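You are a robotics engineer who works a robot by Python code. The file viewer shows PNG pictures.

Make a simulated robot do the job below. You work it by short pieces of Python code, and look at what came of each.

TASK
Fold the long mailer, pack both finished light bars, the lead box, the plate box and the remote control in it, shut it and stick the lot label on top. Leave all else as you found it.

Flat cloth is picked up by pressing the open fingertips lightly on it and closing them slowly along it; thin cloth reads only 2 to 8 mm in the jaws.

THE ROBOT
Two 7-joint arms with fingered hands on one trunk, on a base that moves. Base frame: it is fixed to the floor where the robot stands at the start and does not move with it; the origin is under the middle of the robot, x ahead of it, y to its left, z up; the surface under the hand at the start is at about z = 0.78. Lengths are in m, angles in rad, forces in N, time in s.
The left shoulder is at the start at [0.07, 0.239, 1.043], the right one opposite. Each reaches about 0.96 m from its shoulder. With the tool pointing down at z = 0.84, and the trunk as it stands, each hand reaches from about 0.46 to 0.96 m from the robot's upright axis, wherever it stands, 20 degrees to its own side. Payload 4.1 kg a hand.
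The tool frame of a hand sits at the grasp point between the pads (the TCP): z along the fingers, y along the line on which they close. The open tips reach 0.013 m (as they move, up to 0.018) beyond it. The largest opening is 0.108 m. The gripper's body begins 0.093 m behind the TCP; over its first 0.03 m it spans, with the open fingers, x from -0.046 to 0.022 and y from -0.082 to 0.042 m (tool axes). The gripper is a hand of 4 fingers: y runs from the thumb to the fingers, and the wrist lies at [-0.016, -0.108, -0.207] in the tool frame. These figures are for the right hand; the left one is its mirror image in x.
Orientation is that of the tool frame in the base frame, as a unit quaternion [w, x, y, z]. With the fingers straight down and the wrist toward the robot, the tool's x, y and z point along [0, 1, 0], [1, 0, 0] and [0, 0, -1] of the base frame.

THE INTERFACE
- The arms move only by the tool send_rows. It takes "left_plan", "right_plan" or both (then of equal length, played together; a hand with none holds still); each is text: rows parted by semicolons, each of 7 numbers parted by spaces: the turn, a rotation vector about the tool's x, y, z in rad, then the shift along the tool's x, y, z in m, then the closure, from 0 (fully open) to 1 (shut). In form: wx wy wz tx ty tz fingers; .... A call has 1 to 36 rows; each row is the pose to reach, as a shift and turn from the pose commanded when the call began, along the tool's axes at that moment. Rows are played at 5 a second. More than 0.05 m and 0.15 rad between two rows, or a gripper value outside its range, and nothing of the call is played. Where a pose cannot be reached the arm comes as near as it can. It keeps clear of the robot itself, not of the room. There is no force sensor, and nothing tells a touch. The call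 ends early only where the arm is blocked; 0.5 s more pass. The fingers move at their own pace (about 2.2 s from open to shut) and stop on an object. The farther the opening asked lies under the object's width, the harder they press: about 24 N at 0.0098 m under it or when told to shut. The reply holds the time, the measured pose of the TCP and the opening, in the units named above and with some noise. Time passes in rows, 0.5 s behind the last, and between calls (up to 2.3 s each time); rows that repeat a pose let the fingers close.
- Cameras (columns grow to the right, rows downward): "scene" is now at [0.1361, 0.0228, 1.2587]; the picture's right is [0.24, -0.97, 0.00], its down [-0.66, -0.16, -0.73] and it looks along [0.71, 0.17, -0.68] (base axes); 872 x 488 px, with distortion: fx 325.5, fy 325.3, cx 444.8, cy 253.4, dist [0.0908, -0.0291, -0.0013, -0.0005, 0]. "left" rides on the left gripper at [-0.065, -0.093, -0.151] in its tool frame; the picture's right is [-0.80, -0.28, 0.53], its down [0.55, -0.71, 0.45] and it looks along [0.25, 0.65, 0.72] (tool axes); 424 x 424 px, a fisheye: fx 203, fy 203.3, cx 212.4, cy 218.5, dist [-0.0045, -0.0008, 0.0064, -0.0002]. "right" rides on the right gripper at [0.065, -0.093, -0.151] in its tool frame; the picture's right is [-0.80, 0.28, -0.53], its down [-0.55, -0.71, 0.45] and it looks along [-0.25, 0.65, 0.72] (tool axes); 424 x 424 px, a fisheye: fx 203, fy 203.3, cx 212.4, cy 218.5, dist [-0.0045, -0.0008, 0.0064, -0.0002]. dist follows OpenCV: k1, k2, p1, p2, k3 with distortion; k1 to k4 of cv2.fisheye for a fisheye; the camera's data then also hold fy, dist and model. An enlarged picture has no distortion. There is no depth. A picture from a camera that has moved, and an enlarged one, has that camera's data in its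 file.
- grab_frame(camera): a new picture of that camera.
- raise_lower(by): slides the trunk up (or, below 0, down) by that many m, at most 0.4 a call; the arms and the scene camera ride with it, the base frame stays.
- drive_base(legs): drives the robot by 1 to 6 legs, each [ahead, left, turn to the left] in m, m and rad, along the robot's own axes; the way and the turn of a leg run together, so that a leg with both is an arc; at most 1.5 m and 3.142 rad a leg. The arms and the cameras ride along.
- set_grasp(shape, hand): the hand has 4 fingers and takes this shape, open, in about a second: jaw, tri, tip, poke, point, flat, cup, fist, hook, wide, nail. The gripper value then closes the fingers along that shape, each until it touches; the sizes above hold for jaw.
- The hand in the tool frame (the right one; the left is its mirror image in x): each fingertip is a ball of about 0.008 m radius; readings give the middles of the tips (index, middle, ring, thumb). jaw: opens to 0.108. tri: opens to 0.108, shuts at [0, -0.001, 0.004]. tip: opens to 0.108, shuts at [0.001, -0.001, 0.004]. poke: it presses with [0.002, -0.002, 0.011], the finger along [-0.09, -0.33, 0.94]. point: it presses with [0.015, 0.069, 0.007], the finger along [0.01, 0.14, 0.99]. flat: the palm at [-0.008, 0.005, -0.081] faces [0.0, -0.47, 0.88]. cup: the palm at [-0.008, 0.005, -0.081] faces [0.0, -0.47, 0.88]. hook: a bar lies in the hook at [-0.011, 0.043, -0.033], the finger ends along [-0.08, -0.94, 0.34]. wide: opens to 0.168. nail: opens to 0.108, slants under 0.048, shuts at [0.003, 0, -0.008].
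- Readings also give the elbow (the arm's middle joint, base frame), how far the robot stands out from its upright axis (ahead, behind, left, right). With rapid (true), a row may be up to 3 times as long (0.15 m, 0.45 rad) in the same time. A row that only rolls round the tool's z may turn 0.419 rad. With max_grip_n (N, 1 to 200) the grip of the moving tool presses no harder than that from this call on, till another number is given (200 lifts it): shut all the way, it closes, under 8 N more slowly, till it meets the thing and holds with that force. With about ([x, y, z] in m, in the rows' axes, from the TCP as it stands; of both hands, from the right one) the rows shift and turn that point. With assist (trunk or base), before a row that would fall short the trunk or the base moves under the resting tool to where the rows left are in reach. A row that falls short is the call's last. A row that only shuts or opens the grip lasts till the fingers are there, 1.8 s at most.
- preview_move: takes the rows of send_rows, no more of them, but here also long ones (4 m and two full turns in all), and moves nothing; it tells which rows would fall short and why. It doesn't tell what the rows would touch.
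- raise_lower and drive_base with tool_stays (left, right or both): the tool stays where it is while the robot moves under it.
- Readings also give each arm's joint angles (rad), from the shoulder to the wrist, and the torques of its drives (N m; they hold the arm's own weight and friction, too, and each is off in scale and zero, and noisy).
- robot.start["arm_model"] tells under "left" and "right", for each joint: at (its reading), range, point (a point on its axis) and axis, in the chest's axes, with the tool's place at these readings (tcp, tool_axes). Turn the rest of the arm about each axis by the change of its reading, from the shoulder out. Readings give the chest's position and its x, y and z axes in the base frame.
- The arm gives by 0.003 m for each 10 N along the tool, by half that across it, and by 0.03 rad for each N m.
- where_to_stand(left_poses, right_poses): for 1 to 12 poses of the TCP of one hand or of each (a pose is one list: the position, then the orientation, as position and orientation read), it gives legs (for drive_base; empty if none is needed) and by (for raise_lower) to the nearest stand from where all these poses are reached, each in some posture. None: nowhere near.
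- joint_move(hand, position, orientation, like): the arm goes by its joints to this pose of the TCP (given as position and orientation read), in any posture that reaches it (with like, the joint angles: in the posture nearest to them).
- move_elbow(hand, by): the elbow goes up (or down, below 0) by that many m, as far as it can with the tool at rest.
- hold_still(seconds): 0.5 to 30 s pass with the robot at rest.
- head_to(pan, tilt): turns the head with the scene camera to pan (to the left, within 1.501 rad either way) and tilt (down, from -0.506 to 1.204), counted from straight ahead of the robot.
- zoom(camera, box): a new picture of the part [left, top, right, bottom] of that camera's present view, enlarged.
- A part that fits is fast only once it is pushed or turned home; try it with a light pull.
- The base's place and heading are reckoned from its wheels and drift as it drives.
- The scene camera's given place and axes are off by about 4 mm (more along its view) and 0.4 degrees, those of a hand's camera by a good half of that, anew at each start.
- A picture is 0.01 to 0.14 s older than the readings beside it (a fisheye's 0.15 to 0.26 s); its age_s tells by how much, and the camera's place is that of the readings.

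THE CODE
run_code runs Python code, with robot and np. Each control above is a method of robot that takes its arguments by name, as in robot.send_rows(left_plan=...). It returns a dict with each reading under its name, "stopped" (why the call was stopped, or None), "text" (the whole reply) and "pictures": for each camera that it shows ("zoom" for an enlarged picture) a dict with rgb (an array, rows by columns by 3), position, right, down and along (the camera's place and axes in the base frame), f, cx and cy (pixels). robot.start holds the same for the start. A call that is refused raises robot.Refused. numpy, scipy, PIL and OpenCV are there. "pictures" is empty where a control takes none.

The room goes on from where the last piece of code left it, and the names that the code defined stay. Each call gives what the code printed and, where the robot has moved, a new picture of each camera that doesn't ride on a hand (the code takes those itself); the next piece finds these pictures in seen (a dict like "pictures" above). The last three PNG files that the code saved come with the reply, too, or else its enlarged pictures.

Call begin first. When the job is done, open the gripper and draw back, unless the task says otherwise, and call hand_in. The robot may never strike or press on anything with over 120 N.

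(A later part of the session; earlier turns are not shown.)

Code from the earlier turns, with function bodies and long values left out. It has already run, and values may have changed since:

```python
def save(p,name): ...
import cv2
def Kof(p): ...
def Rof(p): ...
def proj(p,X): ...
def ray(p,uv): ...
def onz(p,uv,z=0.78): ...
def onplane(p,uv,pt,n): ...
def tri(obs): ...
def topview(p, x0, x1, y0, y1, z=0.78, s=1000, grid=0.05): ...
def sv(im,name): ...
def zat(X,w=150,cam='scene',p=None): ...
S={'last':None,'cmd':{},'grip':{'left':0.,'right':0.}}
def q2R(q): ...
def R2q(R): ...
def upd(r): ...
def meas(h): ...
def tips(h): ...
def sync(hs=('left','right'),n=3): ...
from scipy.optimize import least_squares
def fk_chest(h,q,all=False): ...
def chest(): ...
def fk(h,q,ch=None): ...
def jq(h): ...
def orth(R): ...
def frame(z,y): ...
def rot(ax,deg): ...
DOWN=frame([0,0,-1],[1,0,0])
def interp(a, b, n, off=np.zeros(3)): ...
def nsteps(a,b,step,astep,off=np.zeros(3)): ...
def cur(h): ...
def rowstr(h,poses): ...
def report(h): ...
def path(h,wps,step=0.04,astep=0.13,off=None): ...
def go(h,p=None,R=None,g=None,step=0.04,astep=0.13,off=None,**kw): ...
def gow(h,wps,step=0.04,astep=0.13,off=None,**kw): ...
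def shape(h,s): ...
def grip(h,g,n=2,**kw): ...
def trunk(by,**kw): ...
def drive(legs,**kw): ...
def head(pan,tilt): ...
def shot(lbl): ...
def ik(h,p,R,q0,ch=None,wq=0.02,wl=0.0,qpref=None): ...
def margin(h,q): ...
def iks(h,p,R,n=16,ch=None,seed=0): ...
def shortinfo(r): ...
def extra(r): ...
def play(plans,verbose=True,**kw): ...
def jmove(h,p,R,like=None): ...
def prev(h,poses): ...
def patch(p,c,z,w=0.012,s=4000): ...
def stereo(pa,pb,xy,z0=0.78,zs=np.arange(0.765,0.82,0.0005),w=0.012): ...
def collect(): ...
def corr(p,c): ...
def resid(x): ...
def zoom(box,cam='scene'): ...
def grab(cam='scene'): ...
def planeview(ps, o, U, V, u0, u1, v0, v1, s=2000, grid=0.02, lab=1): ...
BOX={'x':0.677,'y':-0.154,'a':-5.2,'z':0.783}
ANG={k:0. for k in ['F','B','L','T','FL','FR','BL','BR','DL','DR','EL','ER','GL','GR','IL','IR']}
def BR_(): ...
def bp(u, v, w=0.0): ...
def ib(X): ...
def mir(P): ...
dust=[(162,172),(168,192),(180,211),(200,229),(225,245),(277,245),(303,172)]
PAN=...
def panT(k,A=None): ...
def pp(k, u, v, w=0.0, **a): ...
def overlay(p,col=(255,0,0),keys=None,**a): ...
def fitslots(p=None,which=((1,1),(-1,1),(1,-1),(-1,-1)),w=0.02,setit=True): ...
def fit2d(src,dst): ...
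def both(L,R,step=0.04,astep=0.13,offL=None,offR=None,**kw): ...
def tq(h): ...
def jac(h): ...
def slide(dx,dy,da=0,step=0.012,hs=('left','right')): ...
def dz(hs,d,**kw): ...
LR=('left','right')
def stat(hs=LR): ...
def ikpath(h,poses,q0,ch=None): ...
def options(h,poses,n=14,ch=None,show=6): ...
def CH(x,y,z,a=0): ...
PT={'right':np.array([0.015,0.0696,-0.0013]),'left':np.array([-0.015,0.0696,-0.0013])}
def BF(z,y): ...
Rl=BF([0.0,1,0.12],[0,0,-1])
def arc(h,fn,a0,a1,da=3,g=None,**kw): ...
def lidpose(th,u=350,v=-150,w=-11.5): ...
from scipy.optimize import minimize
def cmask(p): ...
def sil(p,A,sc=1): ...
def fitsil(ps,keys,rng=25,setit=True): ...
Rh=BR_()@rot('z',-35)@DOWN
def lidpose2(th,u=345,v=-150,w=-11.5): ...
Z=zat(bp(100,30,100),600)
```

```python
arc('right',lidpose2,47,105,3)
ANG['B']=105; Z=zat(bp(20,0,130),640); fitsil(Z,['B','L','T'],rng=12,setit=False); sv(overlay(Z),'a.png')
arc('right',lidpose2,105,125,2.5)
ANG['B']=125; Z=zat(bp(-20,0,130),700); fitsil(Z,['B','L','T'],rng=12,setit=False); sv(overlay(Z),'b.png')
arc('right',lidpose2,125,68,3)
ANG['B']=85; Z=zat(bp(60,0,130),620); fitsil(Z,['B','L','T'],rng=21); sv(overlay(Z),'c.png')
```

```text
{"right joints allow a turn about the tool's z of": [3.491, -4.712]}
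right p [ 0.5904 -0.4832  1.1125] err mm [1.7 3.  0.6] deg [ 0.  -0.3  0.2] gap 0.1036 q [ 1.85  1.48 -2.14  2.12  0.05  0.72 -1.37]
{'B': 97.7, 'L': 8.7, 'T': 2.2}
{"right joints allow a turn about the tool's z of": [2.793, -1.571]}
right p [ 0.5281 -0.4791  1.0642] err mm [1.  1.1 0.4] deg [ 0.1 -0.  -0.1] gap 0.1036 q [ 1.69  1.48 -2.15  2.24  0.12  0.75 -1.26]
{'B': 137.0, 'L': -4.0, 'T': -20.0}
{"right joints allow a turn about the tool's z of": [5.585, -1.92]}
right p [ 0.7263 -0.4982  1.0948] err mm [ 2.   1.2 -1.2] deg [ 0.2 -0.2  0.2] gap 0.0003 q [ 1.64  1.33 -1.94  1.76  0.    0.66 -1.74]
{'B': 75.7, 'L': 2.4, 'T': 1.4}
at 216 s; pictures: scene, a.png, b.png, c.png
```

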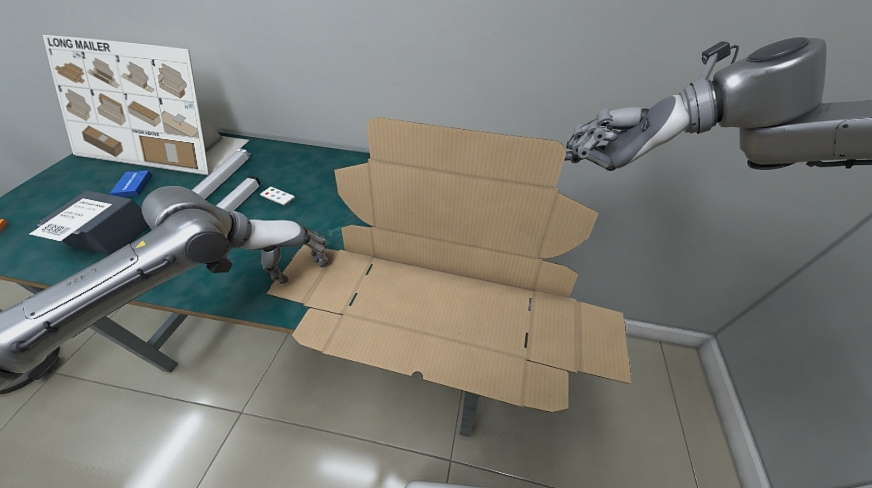

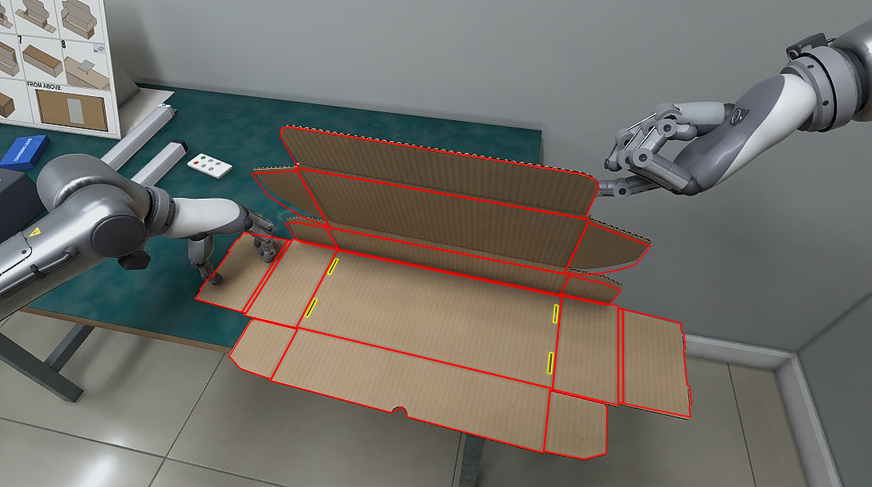

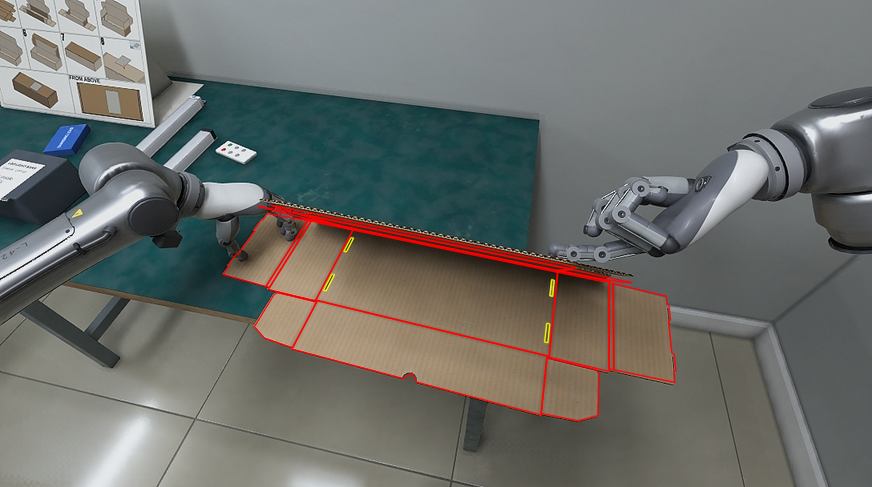

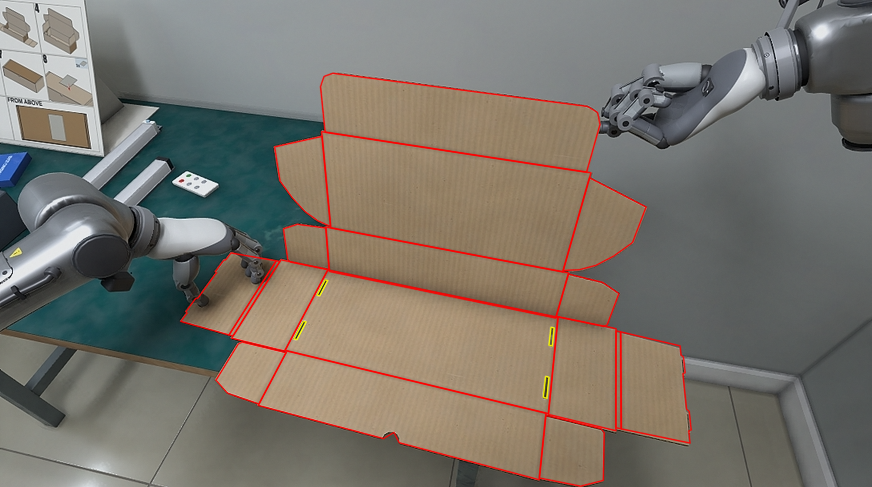

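```python
arc('right',lidpose2,68,120,4,verbose=False)
arc('right',lidpose2,120,141,2.5)
Z=zat(bp(-40,0,100),700); A_=dict(ANG); ANG.update(B=134,L=9,T=2); fitsil(Z,['B','L'],rng=9,setit=False); sv(overlay(Z),'a.png')
arc('right',lidpose2,141,76,3)
ANG.update(B=88,L=2,T=1); Z=zat(bp(60,0,130),620); fitsil(Z,['B','L','T'],rng=15); sv(overlay(Z),'b.png')
```

```text
{"right joints allow a turn about the tool's z of": [2.618, -1.222]}
right p [ 0.4833 -0.4752  1.0066] err mm [2.6 0.5 0.8] deg [ 0.2 -0.2 -0.1] gap 0.1037 q [ 1.49  1.44 -2.14  2.32  0.14  0.71 -1.3 ]
{'B': 131.0, 'L': 5.5}
{"right joints allow a turn about the tool's z of": [6.283, -1.92]}
right p [ 0.6901 -0.4928  1.1099] err mm [0.8 3.2 1. ] deg [0.2 0.1 0. ] gap 0.0 q [ 1.64  1.4  -1.9   1.88 -0.08  0.62 -1.64]
{'B': 97.2, 'L': 1.7, 'T': 1.5}
at 227 s; pictures: scene, a.png, b.png
```

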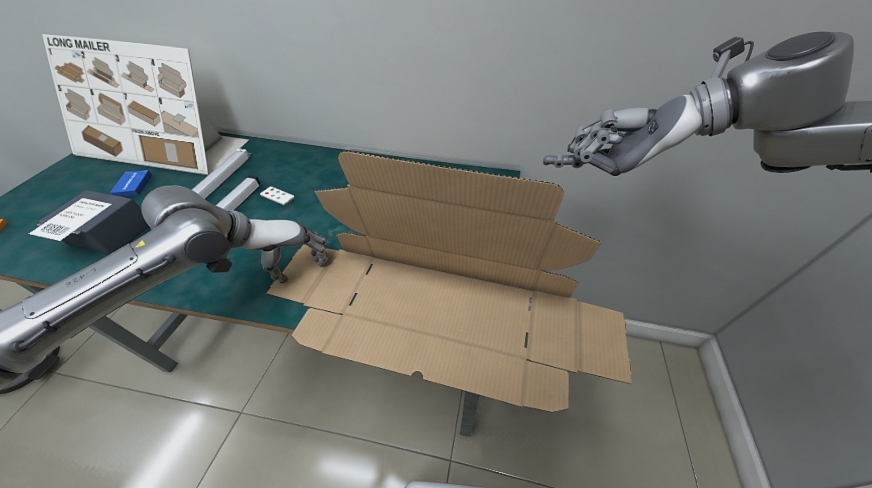

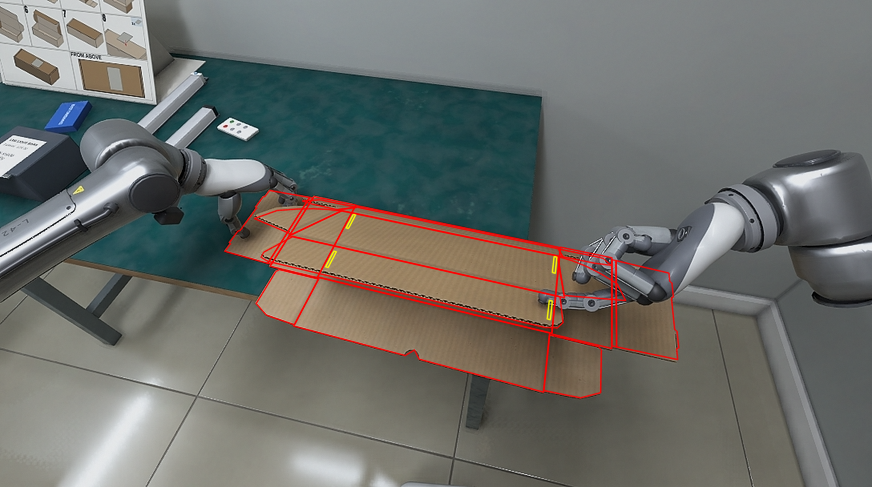

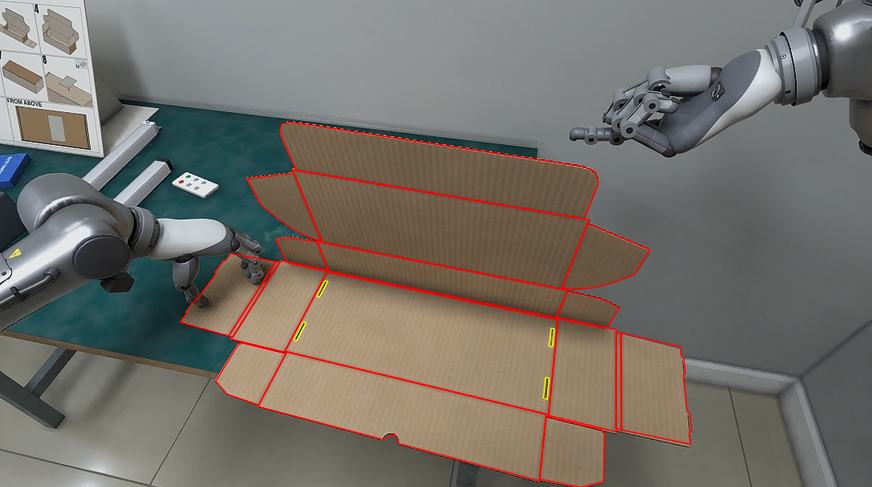

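```python
def lidfront(th,u=345,v=-151,w=9):
    X=pp('B',u,v,w,B=th); R=rot(BR_()[:,1],-10)@Rl; return (X-R@PT['right'],R)
Vb=BR_()[:,1]
gow('right',[(lidpose2(80)[0]-0.06*Vb,lidpose2(80)[1]),(lidfront(106)[0]-0.06*Vb,lidfront(106)[1]),lidfront(106)],verbose=False)
def measB(keys=['B','L','T'],rng=9):
    Z=zat(bp(60,0,130),620); fitsil(Z,keys,rng=rng); return Z
measB()
for tgt in [85,70]:
    arc('right',lidfront,100,tgt,2.5,verbose=False)
    ANG['B']=tgt+1; print('pushed',tgt,end=' '); measB()
    arc('right',lidfront,tgt,104,3,verbose=False)
    ANG['B']=92; print('rest',end=' '); Z=measB()
sv(overlay(Z),'a.png')
```

```text
{'B': 96.5, 'L': 3.0, 'T': 0.8}
pushed 85 {'B': 83.2, 'L': 3.0, 'T': -1.6}
rest {'B': 83.8, 'L': 1.8, 'T': -0.6}
pushed 70 {'B': 70.5, 'L': -0.7, 'T': 0.3}
rest {'B': 80.6, 'L': -3.7, 'T': 3.1}
at 239 s; pictures: scene, a.png
```

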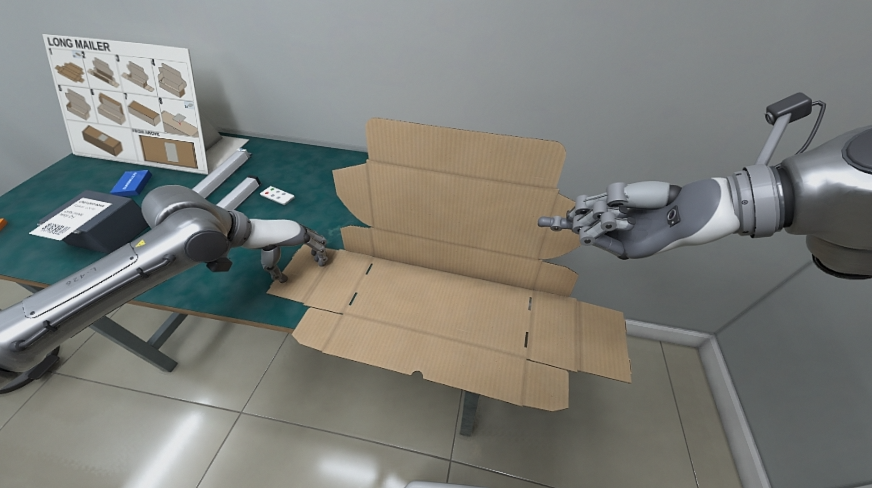

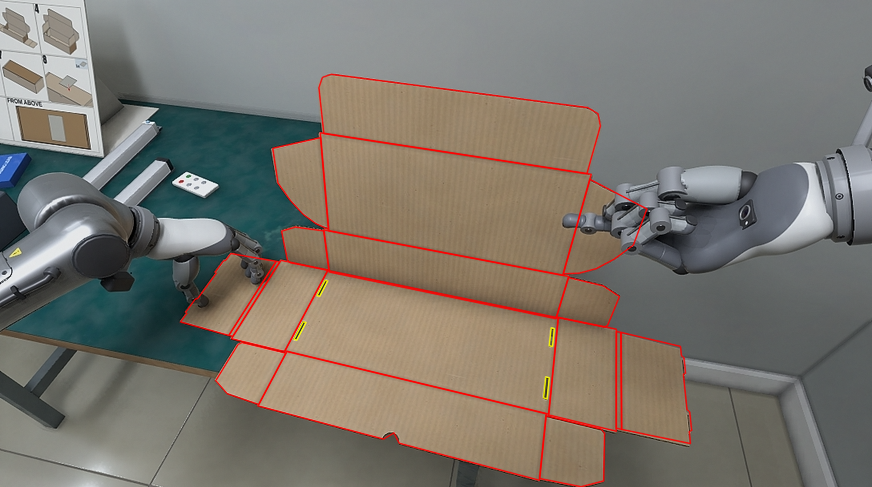

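```python
gow('right',[(lidfront(104)[0]-0.06*Vb,lidfront(104)[1]),(lidpose2(72)[0]-0.06*Vb,lidpose2(72)[1]),lidpose2(72)],verbose=False)
arc('right',lidpose2,72,89,1.5,verbose=False)
arc('right',lidpose2,89,80,3,verbose=False)
go('right',S['cmd']['right'][0]-0.08*Vb,verbose=False)
ANG.update(B=89,L=0,T=0)
Z=measB(rng=6); sv(overlay(Z),'a.png')
fitslots()
FT={'right':np.array([-0.0116,0.109,-0.0156]),'left':np.array([0.0116,0.109,-0.0156])}
# candidates for the front wall
def frontpose(th,u=-143,v=-60,w=-11.5):
    X=pp('F',u,v,w,F=th)
    pitch=np.interp(th,[0,60,140],[-8,10,65])
    R=BR_()@rot('z',35)@rot('y',pitch)@frame([1,0,0],[0,0,-1])
    return (X-R@PT['right'],R)
for ch in [CH(-0.12,-0.42,1.2,0),CH(-0.15,-0.35,1.25,0)]:
    o=options('right',[frontpose(t) for t in (-8,20,45,70,90,115,140)],ch=ch,show=2)
    qs,w=ikpath('left',[S['cmd']['left']],jq('left'),ch); print(qs,w)
```

```text
{'B': 88.1, 'L': 0.8, 'T': -2.0}
(1, 1) 0.92 -0.2 -0.3 | (-1, 1) 0.92 -0.2 -0.0 | (1, -1) 0.83 -1.2 -0.7 | (-1, -1) 0.89 -1.5 -0.3 | 
{'x': 0.5681736791597176, 'y': -0.3266879544906227, 'a': -5.743781007813232, 'z': 0.783} res mm [0.1 0.2 0.3 0.2]
m 0.37 [ 0.88  0.51 -1.8   1.95 -0.41 -1.22 -1.37] -> [ 1.45  0.06 -1.33  0.82  1.55 -1.62 -2.62] elbow [ 0.25 -0.78  0.99]
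m 0.22 [ 0.47  0.44 -1.38  1.94 -0.46 -1.07 -1.86] -> [ 1.32 -0.02 -0.98  0.79  1.18 -1.78 -2.67] elbow [ 0.14 -0.78  0.89]
[[ 0.6267  0.8532 -0.5017  1.3033  1.3038 -1.0255 -0.4959]] (np.float64(7.330827817353861e-06), np.float64(4.380780107362908e-05))
m 0.22 [ 0.73  0.66 -1.7   1.83 -0.56 -0.95 -1.35] -> [ 1.4   0.11 -1.44  0.72  1.6  -1.52 -2.78] elbow [ 0.17 -0.77  1.02]
m 0.21 [ 0.47  0.61 -1.39  1.83 -0.54 -0.84 -1.68] -> [ 1.33  0.08 -1.23  0.71  1.38 -1.61 -2.79] elbow [ 0.1  -0.77  0.96]
[[ 0.6944  0.6929 -0.5949  1.1616  1.2099 -0.9347 -0.4687]] (np.float64(9.587573510361892e-06), np.float64(4.65692377090014e-05))
at 247 s; pictures: scene, a.png
```

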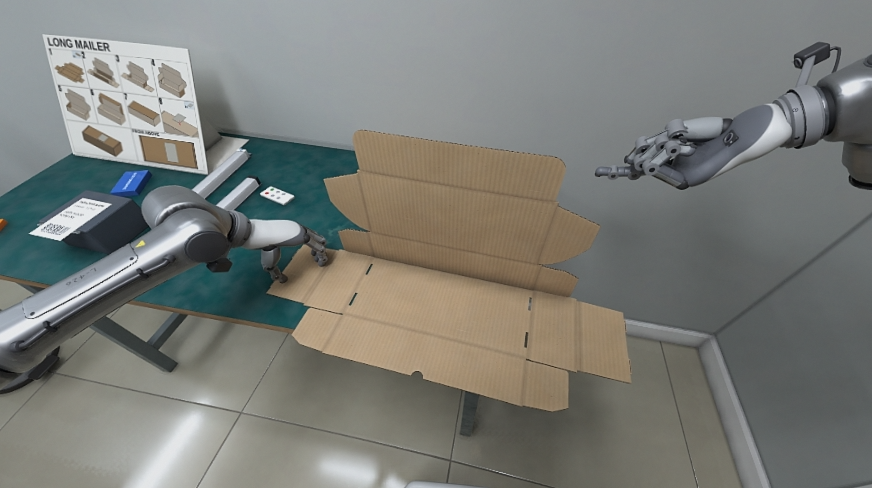

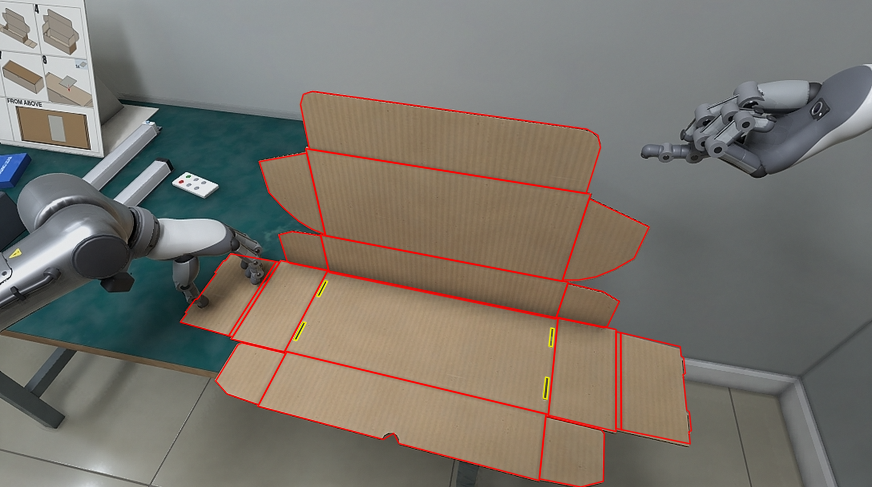

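```python
dz(['left'],0.12)
go('right',[0.55,-0.72,1.05],verbose=False)
drive([[-0.18,0.09,-0.09]])
trunk(1.2-S['last']['chest position'][2])
head(0.05,0.8)
fitslots()
def frontpose(th,u=-145,v=110,w=-11.5):
    X=pp('F',u,v,w,F=th)
    pitch=np.interp(th,[0,60,140],[-8,5,25])
    R=BR_()@rot('z',40)@rot('y',pitch)@frame([1,0,0],[0,0,-1])
    return (X-R@PT['right'],R)
o=options('right',[frontpose(t) for t in (-8,20,45,70,90,115,140)],show=4)
print(jq('right'))
pre=(frontpose(-8)[0]+BR_()@np.array([-0.04,-0.04,0]),frontpose(-8)[1])
print(prev('right',[(pre[0]+[0,-0.1,0.15],pre[1],0),(*pre,0)]+[(*frontpose(t),0) for t in range(-8,141,12)]))
```

```text
[-0.1092, -0.334, -0.001]
(1, 1) 0.92 2.2 2.0 | (-1, 1) 0.92 2.2 1.7 | (1, -1) 0.86 2.5 1.3 | (-1, -1) 0.81 2.8 1.3 | 
{'x': 0.5707366727816067, 'y': -0.32535443061892855, 'a': -5.661004759158519, 'z': 0.783} res mm [0.4 0.1 0.4 0.3]
m 0.55 [ 0.55  0.29 -1.41  1.8  -0.41 -1.04 -1.89] -> [ 1.03  0.19 -1.09  1.59  0.66 -1.42 -2.31] elbow [ 0.18 -0.63  0.88]
m 0.52 [ 0.96  0.34 -1.81  1.82 -0.34 -1.16 -1.37] -> [ 1.4   0.34 -1.56  1.64  0.92 -1.05 -1.96] elbow [ 0.29 -0.63  0.99]
m 0.49 [ 0.41  0.22 -1.27  1.79 -0.42 -0.99 -2.09] -> [ 0.92  0.09 -0.94  1.56  0.53 -1.51 -2.46] elbow [ 0.13 -0.62  0.86]
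m 0.32 [ 0.22  0.1  -1.09  1.79 -0.42 -0.92 -2.4 ] -> [ 0.79 -0.08 -0.73  1.52  0.32 -1.61 -2.68] elbow [ 0.06 -0.58  0.83]
[ 1.457  1.943 -2.042  1.963 -0.166  0.988 -2.016]
every row is in reach
right fingertips at the last pose, as now bent (base frame): [[0.551, -0.212, 0.836], [0.516, -0.204, 0.93], [0.503, -0.193, 0.935], [0.538, -0.216, 0.878]]
at 255 s; pictures: scene, 539_zoom.png, 540_zoom.png, 541_zoom.png
```

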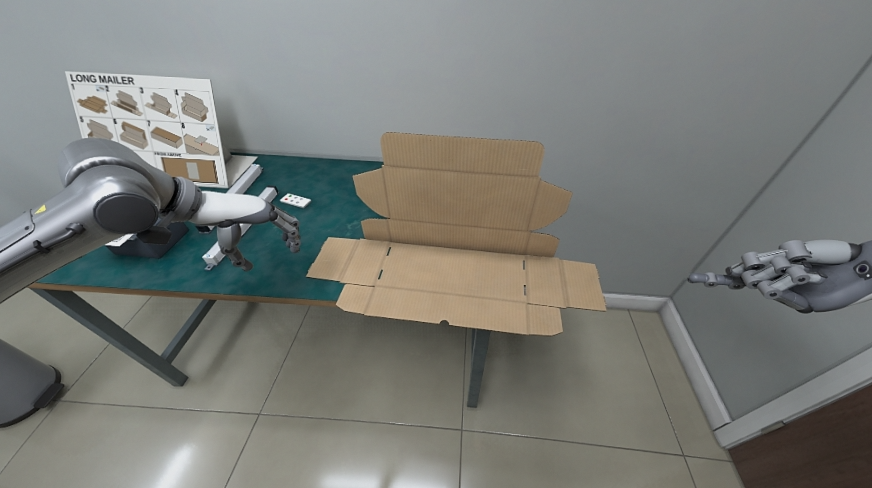

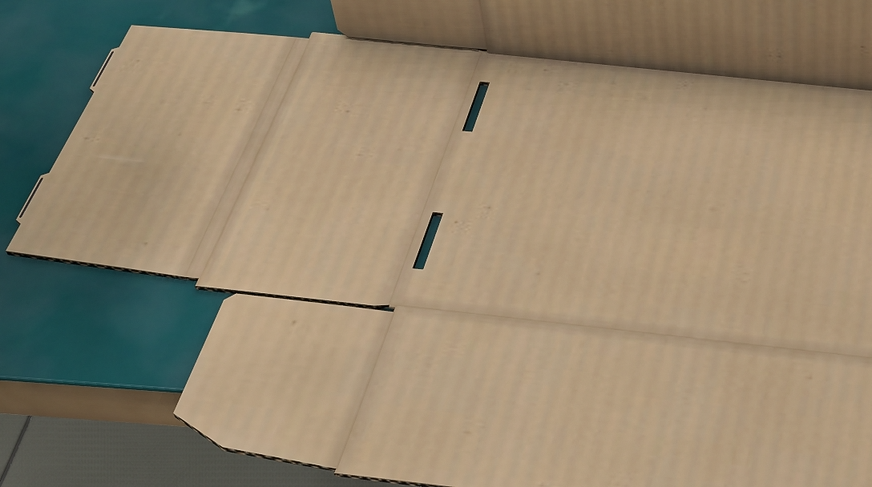

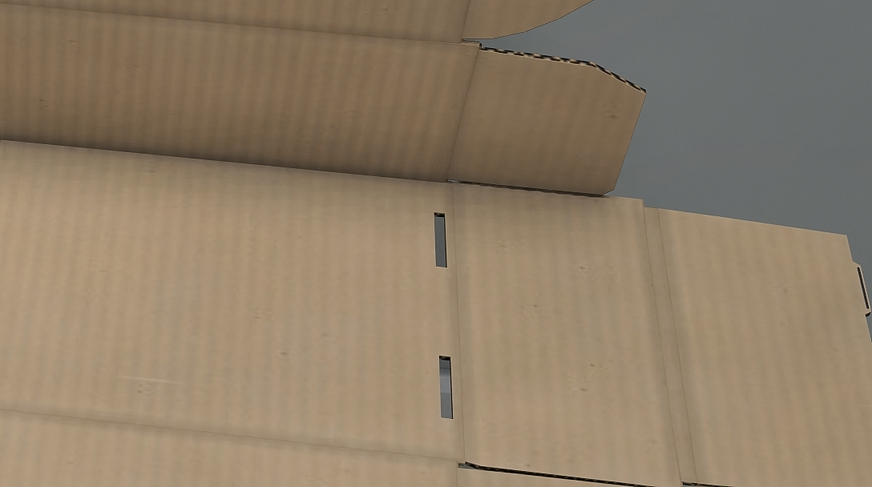

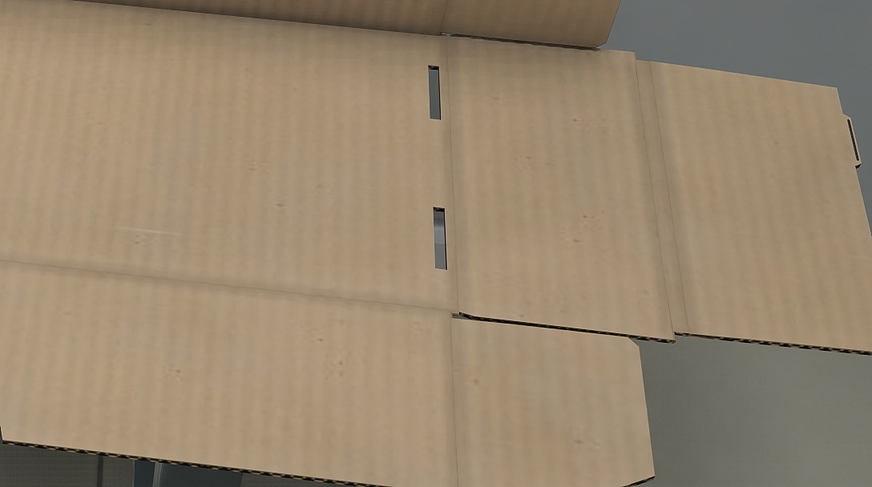

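```python
Rh=BR_()@rot('z',-25)@DOWN
gow('left',[(bp(-8,310,90),Rh,0.3),(bp(-8,310,25),)],verbose=False)
T0={h:tq(h) for h in LR}
go('left',bp(-8,310,3.5),step=0.005); stat(['left']); print(ib(tips('left')))
gow('right',[(pre[0]+[-0.02,-0.1,0.15],pre[1]),pre])
arc('right',frontpose,-8,60,4)
ANG['F']=60; Z=zat(bp(0,50,60),480); fitsil(Z,['F'],setit=False); sv(overlay(Z),'a.png')
```

```text
{"left joints allow a turn about the tool's z of": [1.396, -2.967]}
left p [ 0.5942 -0.0169  0.7948] err mm [ 0.8 -0.8  8.3] deg [-0.1 -0.5  0.2] gap 0.0737 q [ 0.57  0.83 -0.6   1.59  0.96 -0.98  0.04]
left err [ 0.8 -0.8  8.3] tips w [0.2 0.8 4.6 1.1] dtq [-9.5 -3.  -6.4 -2.4  0.4 -1.   0. ]
[[ 30.7604 282.3835   8.1546]
 [ 38.1665 299.3397   8.7926]
 [ 46.6682 314.6786  12.6422]
 [-47.1221 333.8767   9.13  ]]
{"right joints allow a turn about the tool's z of": [3.665, -1.047]}
right p [ 0.3828 -0.2285  0.8284] err mm [ 2.6  1.5 -2.8] deg [ 0.1 -0.2  0.1] gap 0.0 q [ 1.28  0.3  -2.22  1.97 -0.31 -1.37 -0.92]
{"right joints allow a turn about the tool's z of": [3.142, -1.396]}
right p [ 0.4619 -0.1854  0.9022] err mm [ 1.5  2.2 -2.8] deg [-0.   0.  -0.3] gap 0.0 q [ 1.57  0.35 -2.03  2.    0.21 -1.08 -1.07]
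{'F': 55.5}
at 268 s; pictures: scene, a.png
```

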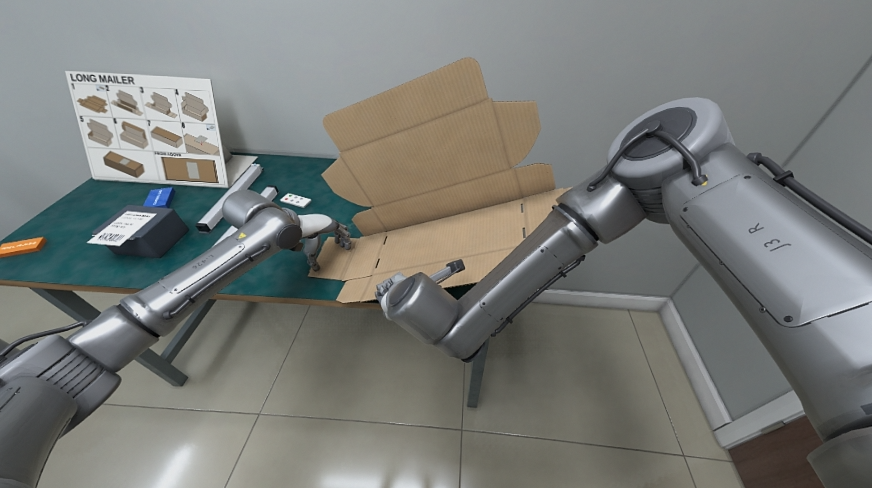

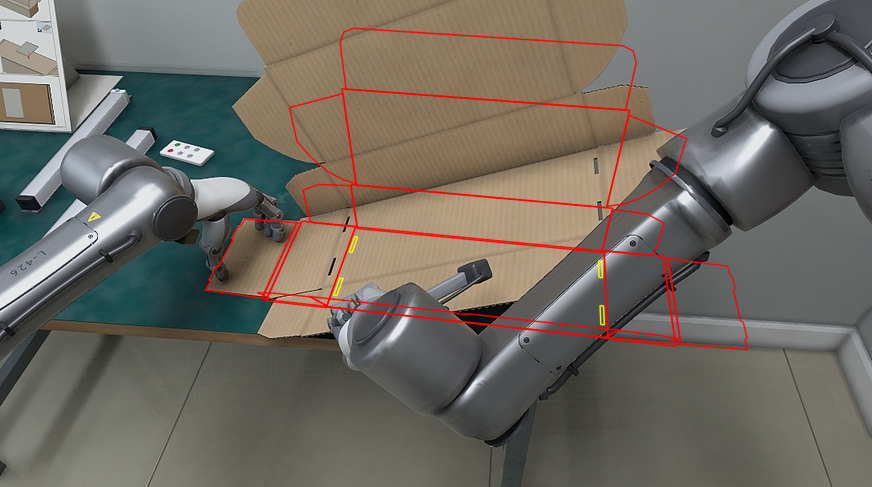

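```python
arc('right',frontpose,60,-8,4)
go('right',*pre,verbose=False)
ANG['F']=0
dz(['left'],0.08)
fitslots()
Z=zat(bp(0,50,60),520); fitsil(Z,['F','B','IL'],rng=12,setit=False); sv(overlay(Z),'a.png')
```

```text
{"right joints allow a turn about the tool's z of": [0.873, -1.396]}
right p [ 0.4273 -0.1937  0.8288] err mm [ 3.4  0.4 -2.4] deg [-0.2  0.  -0.1] gap 0.1038 q [ 1.32  0.26 -2.16  1.84 -0.23 -1.25 -0.92]
(1, 1) 0.90 4.8 -0.0 | (-1, 1) 0.90 4.8 -2.0 | (1, -1) 0.84 13.5 -0.0 | (-1, -1) 0.82 13.5 -2.0 | 
{'x': 0.5797599905321786, 'y': -0.32725377644051845, 'a': -4.256081722320012, 'z': 0.783} res mm [0.1 0.  0.  0.1]
{'F': 2.5, 'B': 88.1, 'IL': -0.5}
at 275 s; pictures: scene, a.png
```

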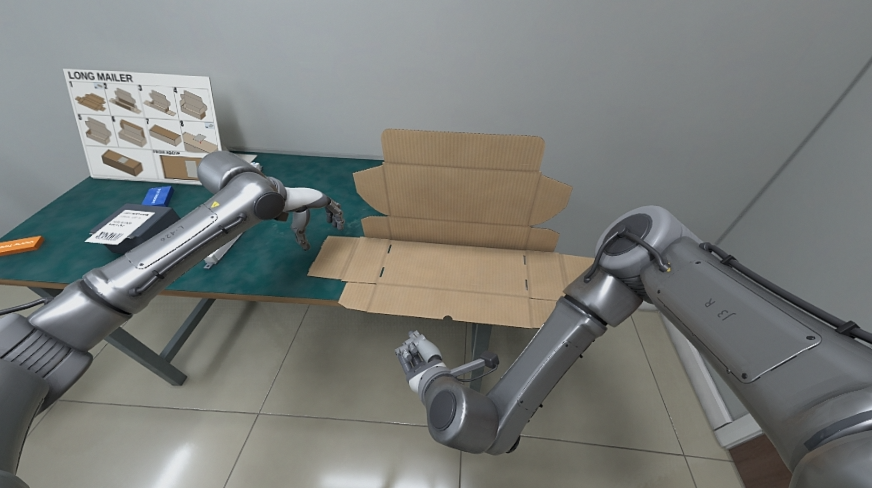

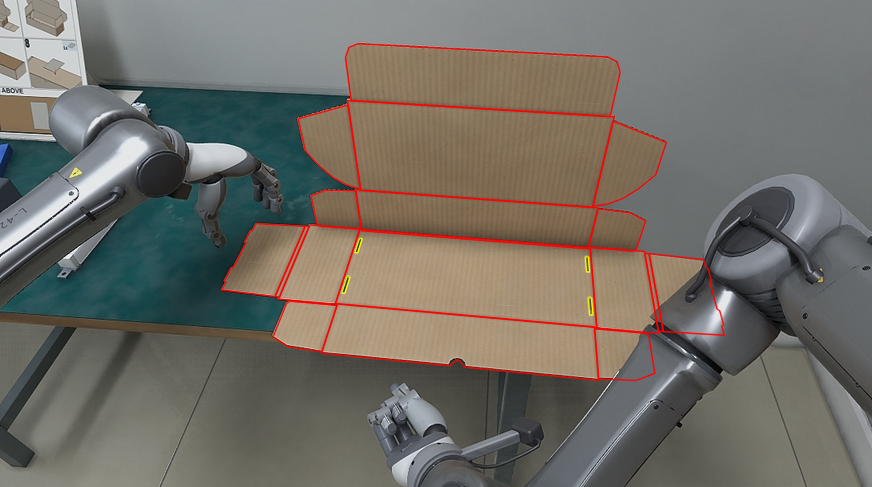

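```python
Rh=BR_()@rot('z',-85)@DOWN
gow('left',[(bp(-25,260,100),),(bp(-25,90,90),Rh,0.4),(bp(-25,90,25),)],verbose=False)
T0={h:tq(h) for h in LR}
go('left',bp(-25,90,4.5),step=0.005); stat(['left']); print(ib(tips('left')))
def frontpose(th,u=-146,v=-25,w=-11.5):
    X=pp('F',u,v,w,F=th)
    pitch=np.interp(th,[0,60,140],[-8,5,25])
    R=BR_()@rot('z',40)@rot('y',pitch)@frame([1,0,0],[0,0,-1])
    return (X-R@PT['right'],R)
pre=(frontpose(-8)[0]+BR_()@np.array([-0.04,-0.04,0]),frontpose(-8)[1])
go('right',*pre,verbose=False)
upd(robot.move_elbow(hand='right',by=-0.15))
arc('right',frontpose,-8,40,4)
ANG['F']=40; Z=zat(bp(0,50,60),480); fitsil(Z,['F'],setit=False); sv(overlay(Z),'a.png')
```

```text
{"left joints allow a turn about the tool's z of": [1.222, -3.142]}
left p [ 0.5613 -0.2373  0.7943] err mm [-0.2 -1.7  6.8] deg [-0.3 -0.2 -0.1] gap 0.0644 q [ 0.86  0.57 -0.78  1.43  1.45 -1.23 -0.83]
left err [-0.2 -1.7  6.8] tips w [-0.2 -0.2  3.1  2.3] dtq [-6.1 -0.6 -4.7 -2.3 -0.6 -0.5 -0.2]
[[-29.6573  47.3676   7.8113]
 [-12.8801  49.521    7.7741]
 [  6.1209  50.1804  11.0554]
 [-24.9585 128.6912  10.2721]]
{"right joints allow a turn about the tool's z of": [5.411, -2.094]}
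right p [ 0.4373 -0.3306  0.8856] err mm [ 2.2 -1.9 -2.5] deg [-0.  -0.1  0. ] gap 0.0 q [ 0.72  0.72 -1.42  2.24 -0.06 -1.12 -1.9 ]
{'F': 36.0}
at 286 s; pictures: scene, a.png
```

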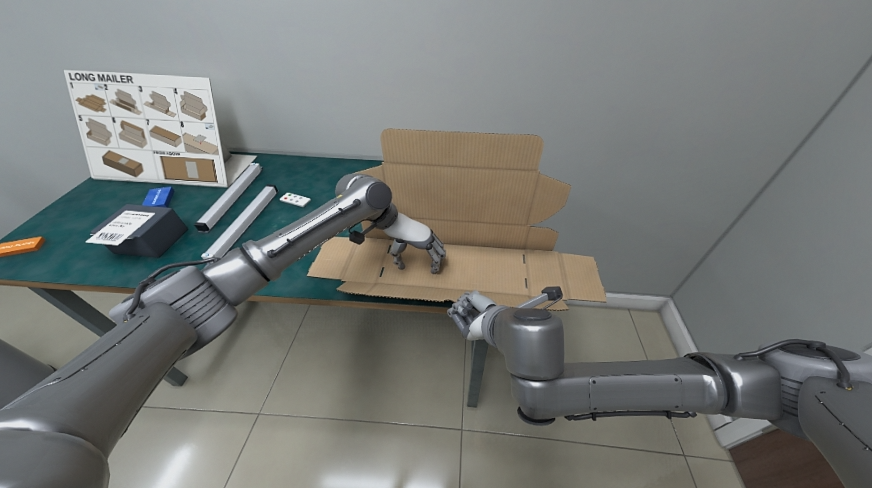

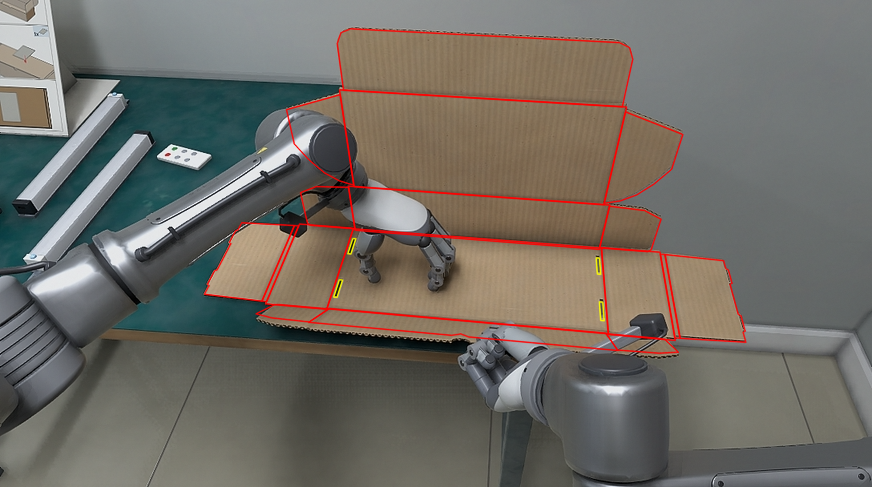

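```python
arc('right',frontpose,40,98,4)
ANG['F']=95; Z=zat(bp(0,50,60),480); fitsil(Z,['F'],setit=False); sv(overlay(Z),'a.png')
arc('right',frontpose,98,40,6,verbose=False)
dz(['left'],0.03)
ANG['F']=55; Z=zat(bp(0,50,60),480); fitsil(Z,['F'])
fitslots(which=((1,1),(1,-1)))
gow('left',[(bp(19,90,30),),(bp(19,90,22),)],verbose=False)
go('left',bp(19,90,3.5),step=0.005); stat(['left']); print(ib(tips('left')))
Z=zat(bp(0,50,60),480); fitsil(Z,['F','B'],rng=6); sv(overlay(Z),'b.png'); save(grab('left'),'c.png')
```

```text
{"right joints allow a turn about the tool's z of": [4.189, -2.618]}
right p [ 0.507  -0.3236  0.9189] err mm [-0.8 -0.2  0.1] deg [ 0.3  0.4 -0.3] gap 0.1037 q [ 1.02  0.72 -1.35  2.16  0.52 -1.19 -2.  ]
{'F': 62.0}
{'F': 54.0}
(1, 1) 0.58 -0.2 -0.3 | (1, -1) 0.85 6.8 -0.7 | 
{"left joints allow a turn about the tool's z of": [0.524, -3.316]}
left p [ 0.6065 -0.2393  0.7948] err mm [ 1.1 -0.4  8.3] deg [-0.3 -0.2  0.1] gap 0.0634 q [ 0.96  0.48 -0.76  1.17  1.49 -1.25 -0.97]
left err [ 1.1 -0.4  8.3] tips w [ 0.1  0.2  3.6 -0.2] dtq [-5.6 -1.  -5.8 -2.  -0.4 -0.5 -0.2]
[[ 15.7049  49.2243   8.1089]
 [ 33.3649  51.5908   8.1746]
 [ 51.4209  51.6029  11.5554]
 [ 20.8247 130.893    7.77  ]]
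{'F': 54.5, 'B': 87.6}
at 296 s; pictures: scene, a.png, b.png, c.png
```

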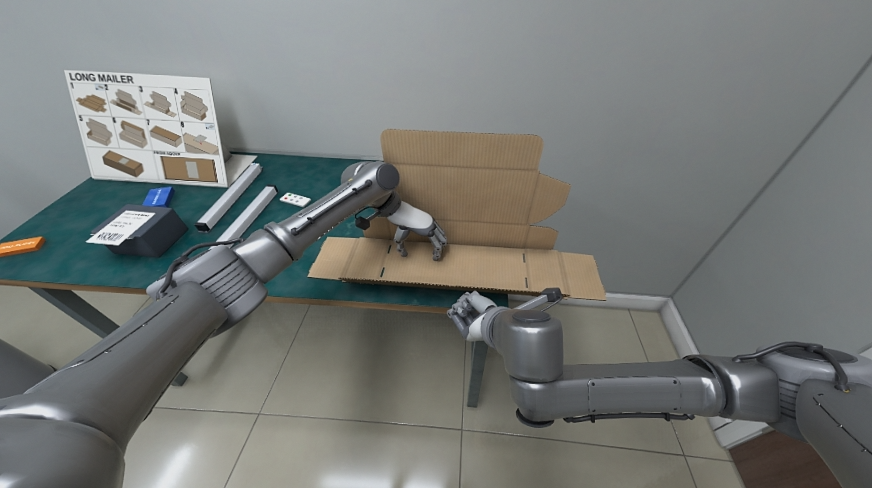

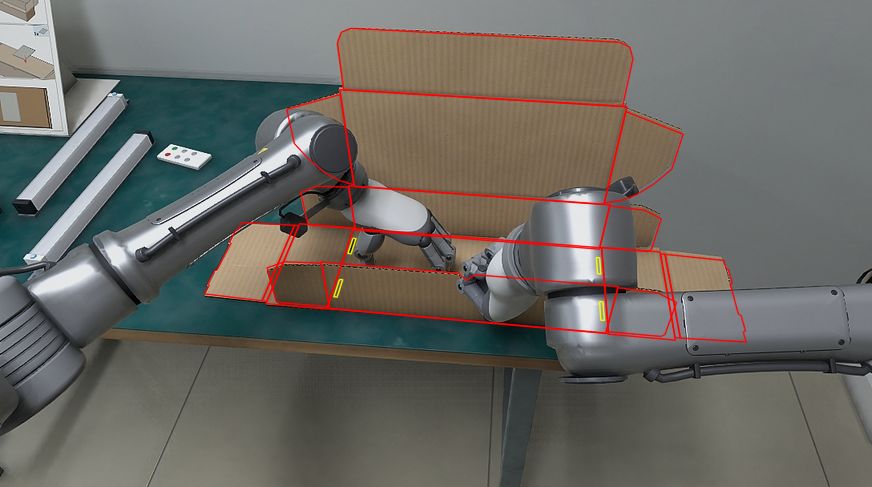

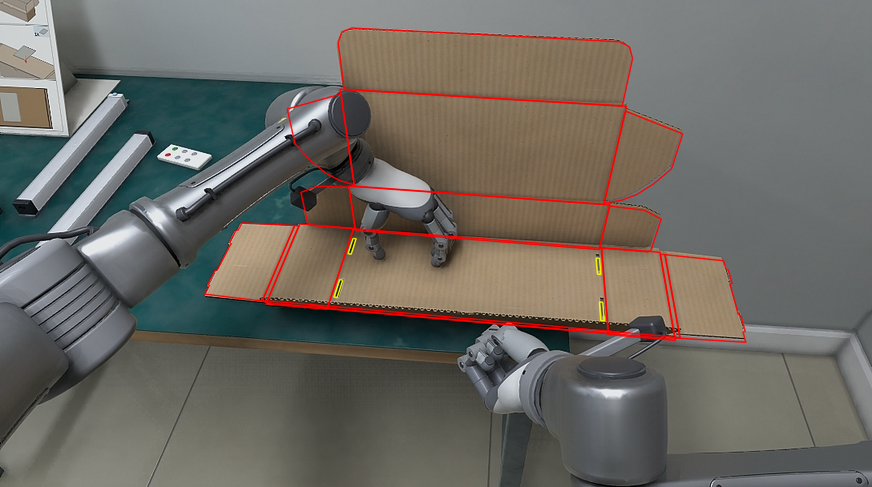

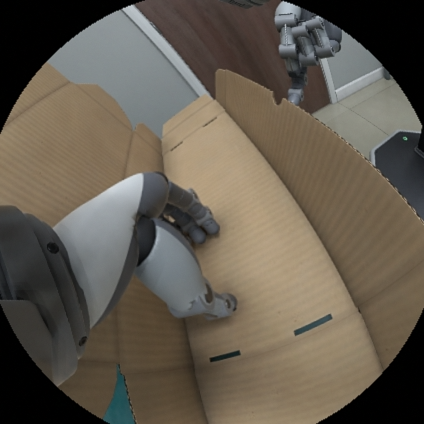

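```python
fitslots(which=((1,1),(1,-1)))
def fitpts(obs,keys,setit=True):
    # obs: (picture,panel,u,v,w,(px,py))
    B0_=dict(BOX); A0=dict(ANG)
    def put(x):
        for k,v in zip(keys,x):
            if k in('x','y','z'): BOX[k]=B0_[k]+v/1000
            elif k=='a': BOX[k]=B0_[k]+v
            else: ANG[k]=A0[k]+v
    def f(x):
        put(x); e=[]
        for p,k,u,v,w,uv in obs: e+=list(np.cross(pp(k,u,v,w)-p['position'],ray(p,uv)[0])*1000)
        return np.r_[e,0.01*x]
    s=least_squares(f,np.zeros(len(keys)),diff_step=None,x_scale=1.0); e=f(s.x)[:-len(keys)].reshape(-1,3)
    print({k:round(float(BOX[k] if k in BOX else ANG[k]),4 if k in 'xyz' else 1) for k in keys},'res',np.round(np.linalg.norm(e,axis=1),1))
    if not setit: BOX.update(B0_); ANG.update(A0)
def frontpose(th,u=-143,v=-30,w=-11.5):
    X=pp('F',u,v,w,F=th)
    pitch=np.interp(th,[0,60,140],[-8,5,25])
    R=BR_()@rot('z',40)@rot('y',pitch)@frame([1,0,0],[0,0,-1])
    return (X-R@PT['right'],R)
arc('right',frontpose,42,134,4)
ANG['F']=132; Z=zat(bp(0,50,60),420); sv(overlay(Z),'a.png'); save(grab('left'),'b.png')
arc('right',frontpose,134,70,5,verbose=False)
go('right',S['cmd']['right'][0]+[-0.02,-0.25,0.03],verbose=False)
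ANG['F']=95; Z=zat(bp(0,0,40),380); sv(overlay(Z),'c.png')
```

```text
(1, 1) 0.89 0.5 -0.3 | (1, -1) 0.85 6.8 -0.7 | 
{'x': 0.5833321161193541, 'y': -0.3287478009215648, 'a': -3.230642649998507, 'z': 0.783} res mm [0.2 0.2]
{"right joints allow a turn about the tool's z of": [5.061, -2.618]}
right p [ 0.5575 -0.3246  0.9017] err mm [-0.9  2.6  2.1] deg [-0.1  0.5 -0.3] gap 0.1037 q [ 1.17  0.7  -1.38  1.97  0.83 -1.12 -2.14]
at 307 s; pictures: scene, a.png, b.png, c.png
```

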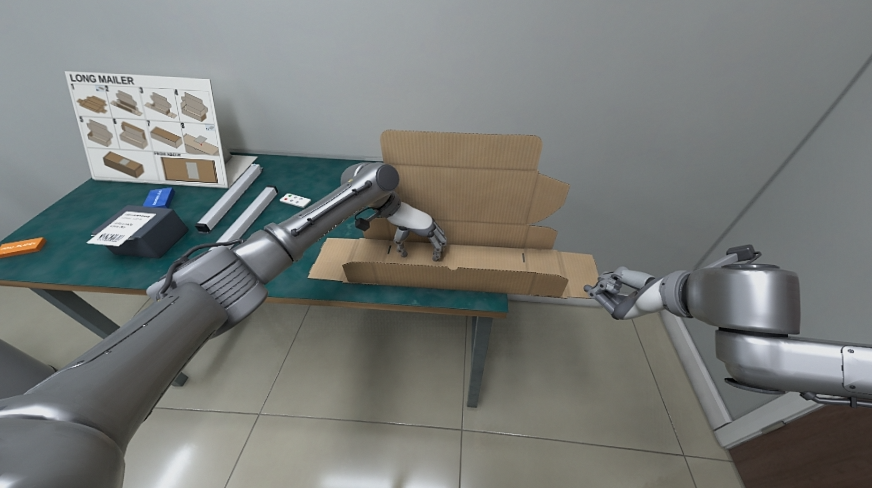

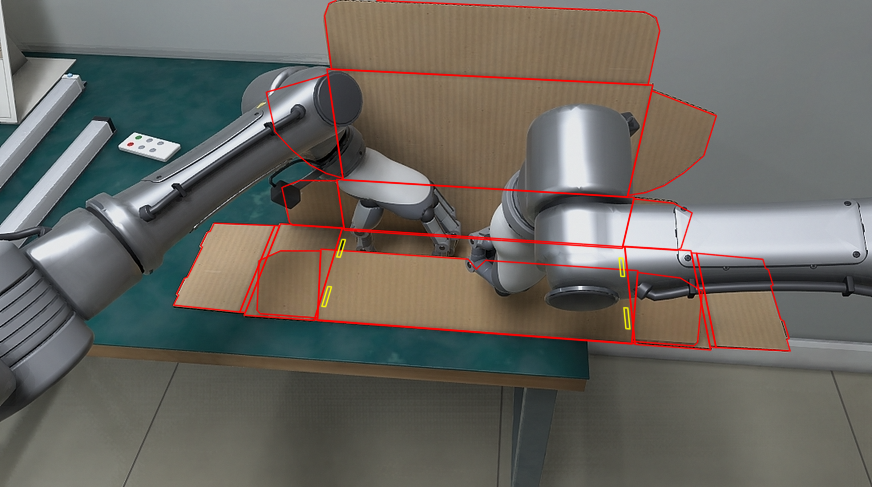

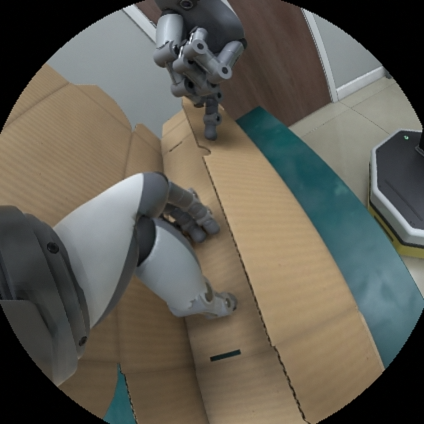

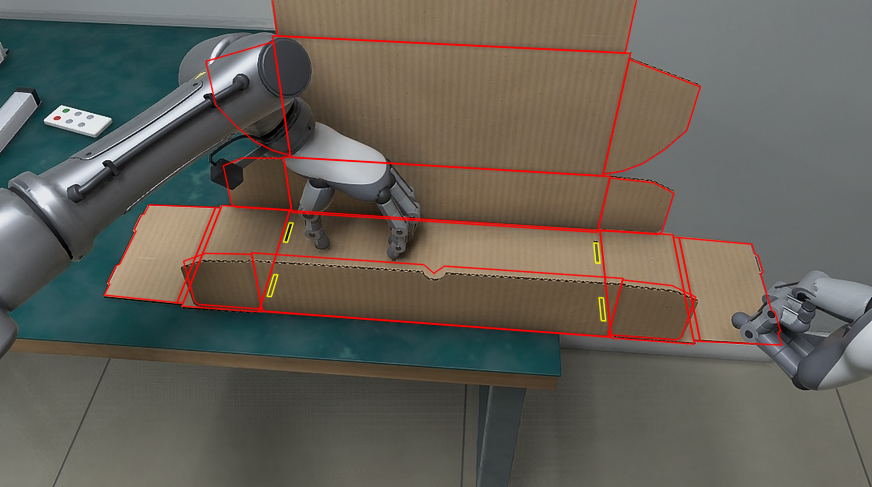

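```python
from scipy.ndimage import map_coordinates
EDG={'F':[(-159.5,-175),(-159.5,175)],'FR':[(-157.5,-182),(-154.5,-227),(-141.5,-252),(-83.5,-252)],'BR':[(157.5,-182),(154.5,-227),(141.5,-252),(83.5,-252)],
     'T':[(386,-149),(386,149)],'IR':[(-73.5,-274),(-70.5,-353.5),(70.5,-353.5),(73.5,-274)],'ER':[(-77.5,-190),(-77.5,-266)],'DR':mir(dust),'DL':dust}
for a,b in(('FL','FR'),('BL','BR'),('IL','IR'),('EL','ER')): EDG[a]=mir(EDG[b])
def edgescore(p,k,A,G=None):
    if G is None: G=ridge(p)
    E=np.array(EDG[k],float); Q=np.vstack([np.linspace(E[i],E[i+1],max(3,int(np.linalg.norm(E[i]-E[i+1])))) for i in range(len(E)-1)])
    R,t=panT(k,A); X=(np.c_[Q,np.full(len(Q),-1.5)]@R.T+t)@BR_().T/1000+[BOX['x'],BOX['y'],BOX['z']]
    uv=proj(p,X); return map_coordinates(G,[uv[:,1],uv[:,0]],order=1,mode='constant').mean()
def ridge(p):
    g=p['rgb'][...,0].astype(np.float32)
    hp=np.abs(g-cv2.GaussianBlur(g,(0,0),1.5)); return cv2.GaussianBlur(np.minimum(hp,25),(0,0),1.0)
def fitedge(ps,k,key=None,rng=20,setit=True):
    if isinstance(ps,dict): ps=[ps]
    key=key or k; Gs=[ridge(p) for p in ps]; As=np.arange(ANG[key]-rng,ANG[key]+rng+.01,0.5)
    sc=np.array([sum(edgescore(p,k,{**ANG,key:a},G) for p,G in zip(ps,Gs)) for a in As]); i=sc.argmax()
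    print(key,As[i],'score %.1f median %.1f'%(sc[i],np.median(sc)))
    if setit: ANG[key]=float(As[i])
fitedge(Z,'F')
Z1=zat(bp(0,-200,40),170); fitedge(Z1,'F'); fitedge(Z1,'FR'); fitedge(Z1,'BR'); sv(overlay(Z1),'a.png'); save(Z1,'b.png')
```

```text
F 90.0 score 17.3 median 2.1
F 90.0 score 9.6 median 0.4
FR 1.5 score 11.3 median 3.1
BR -1.0 score 13.7 median 2.8
at 307 s; pictures: a.png, b.png
```

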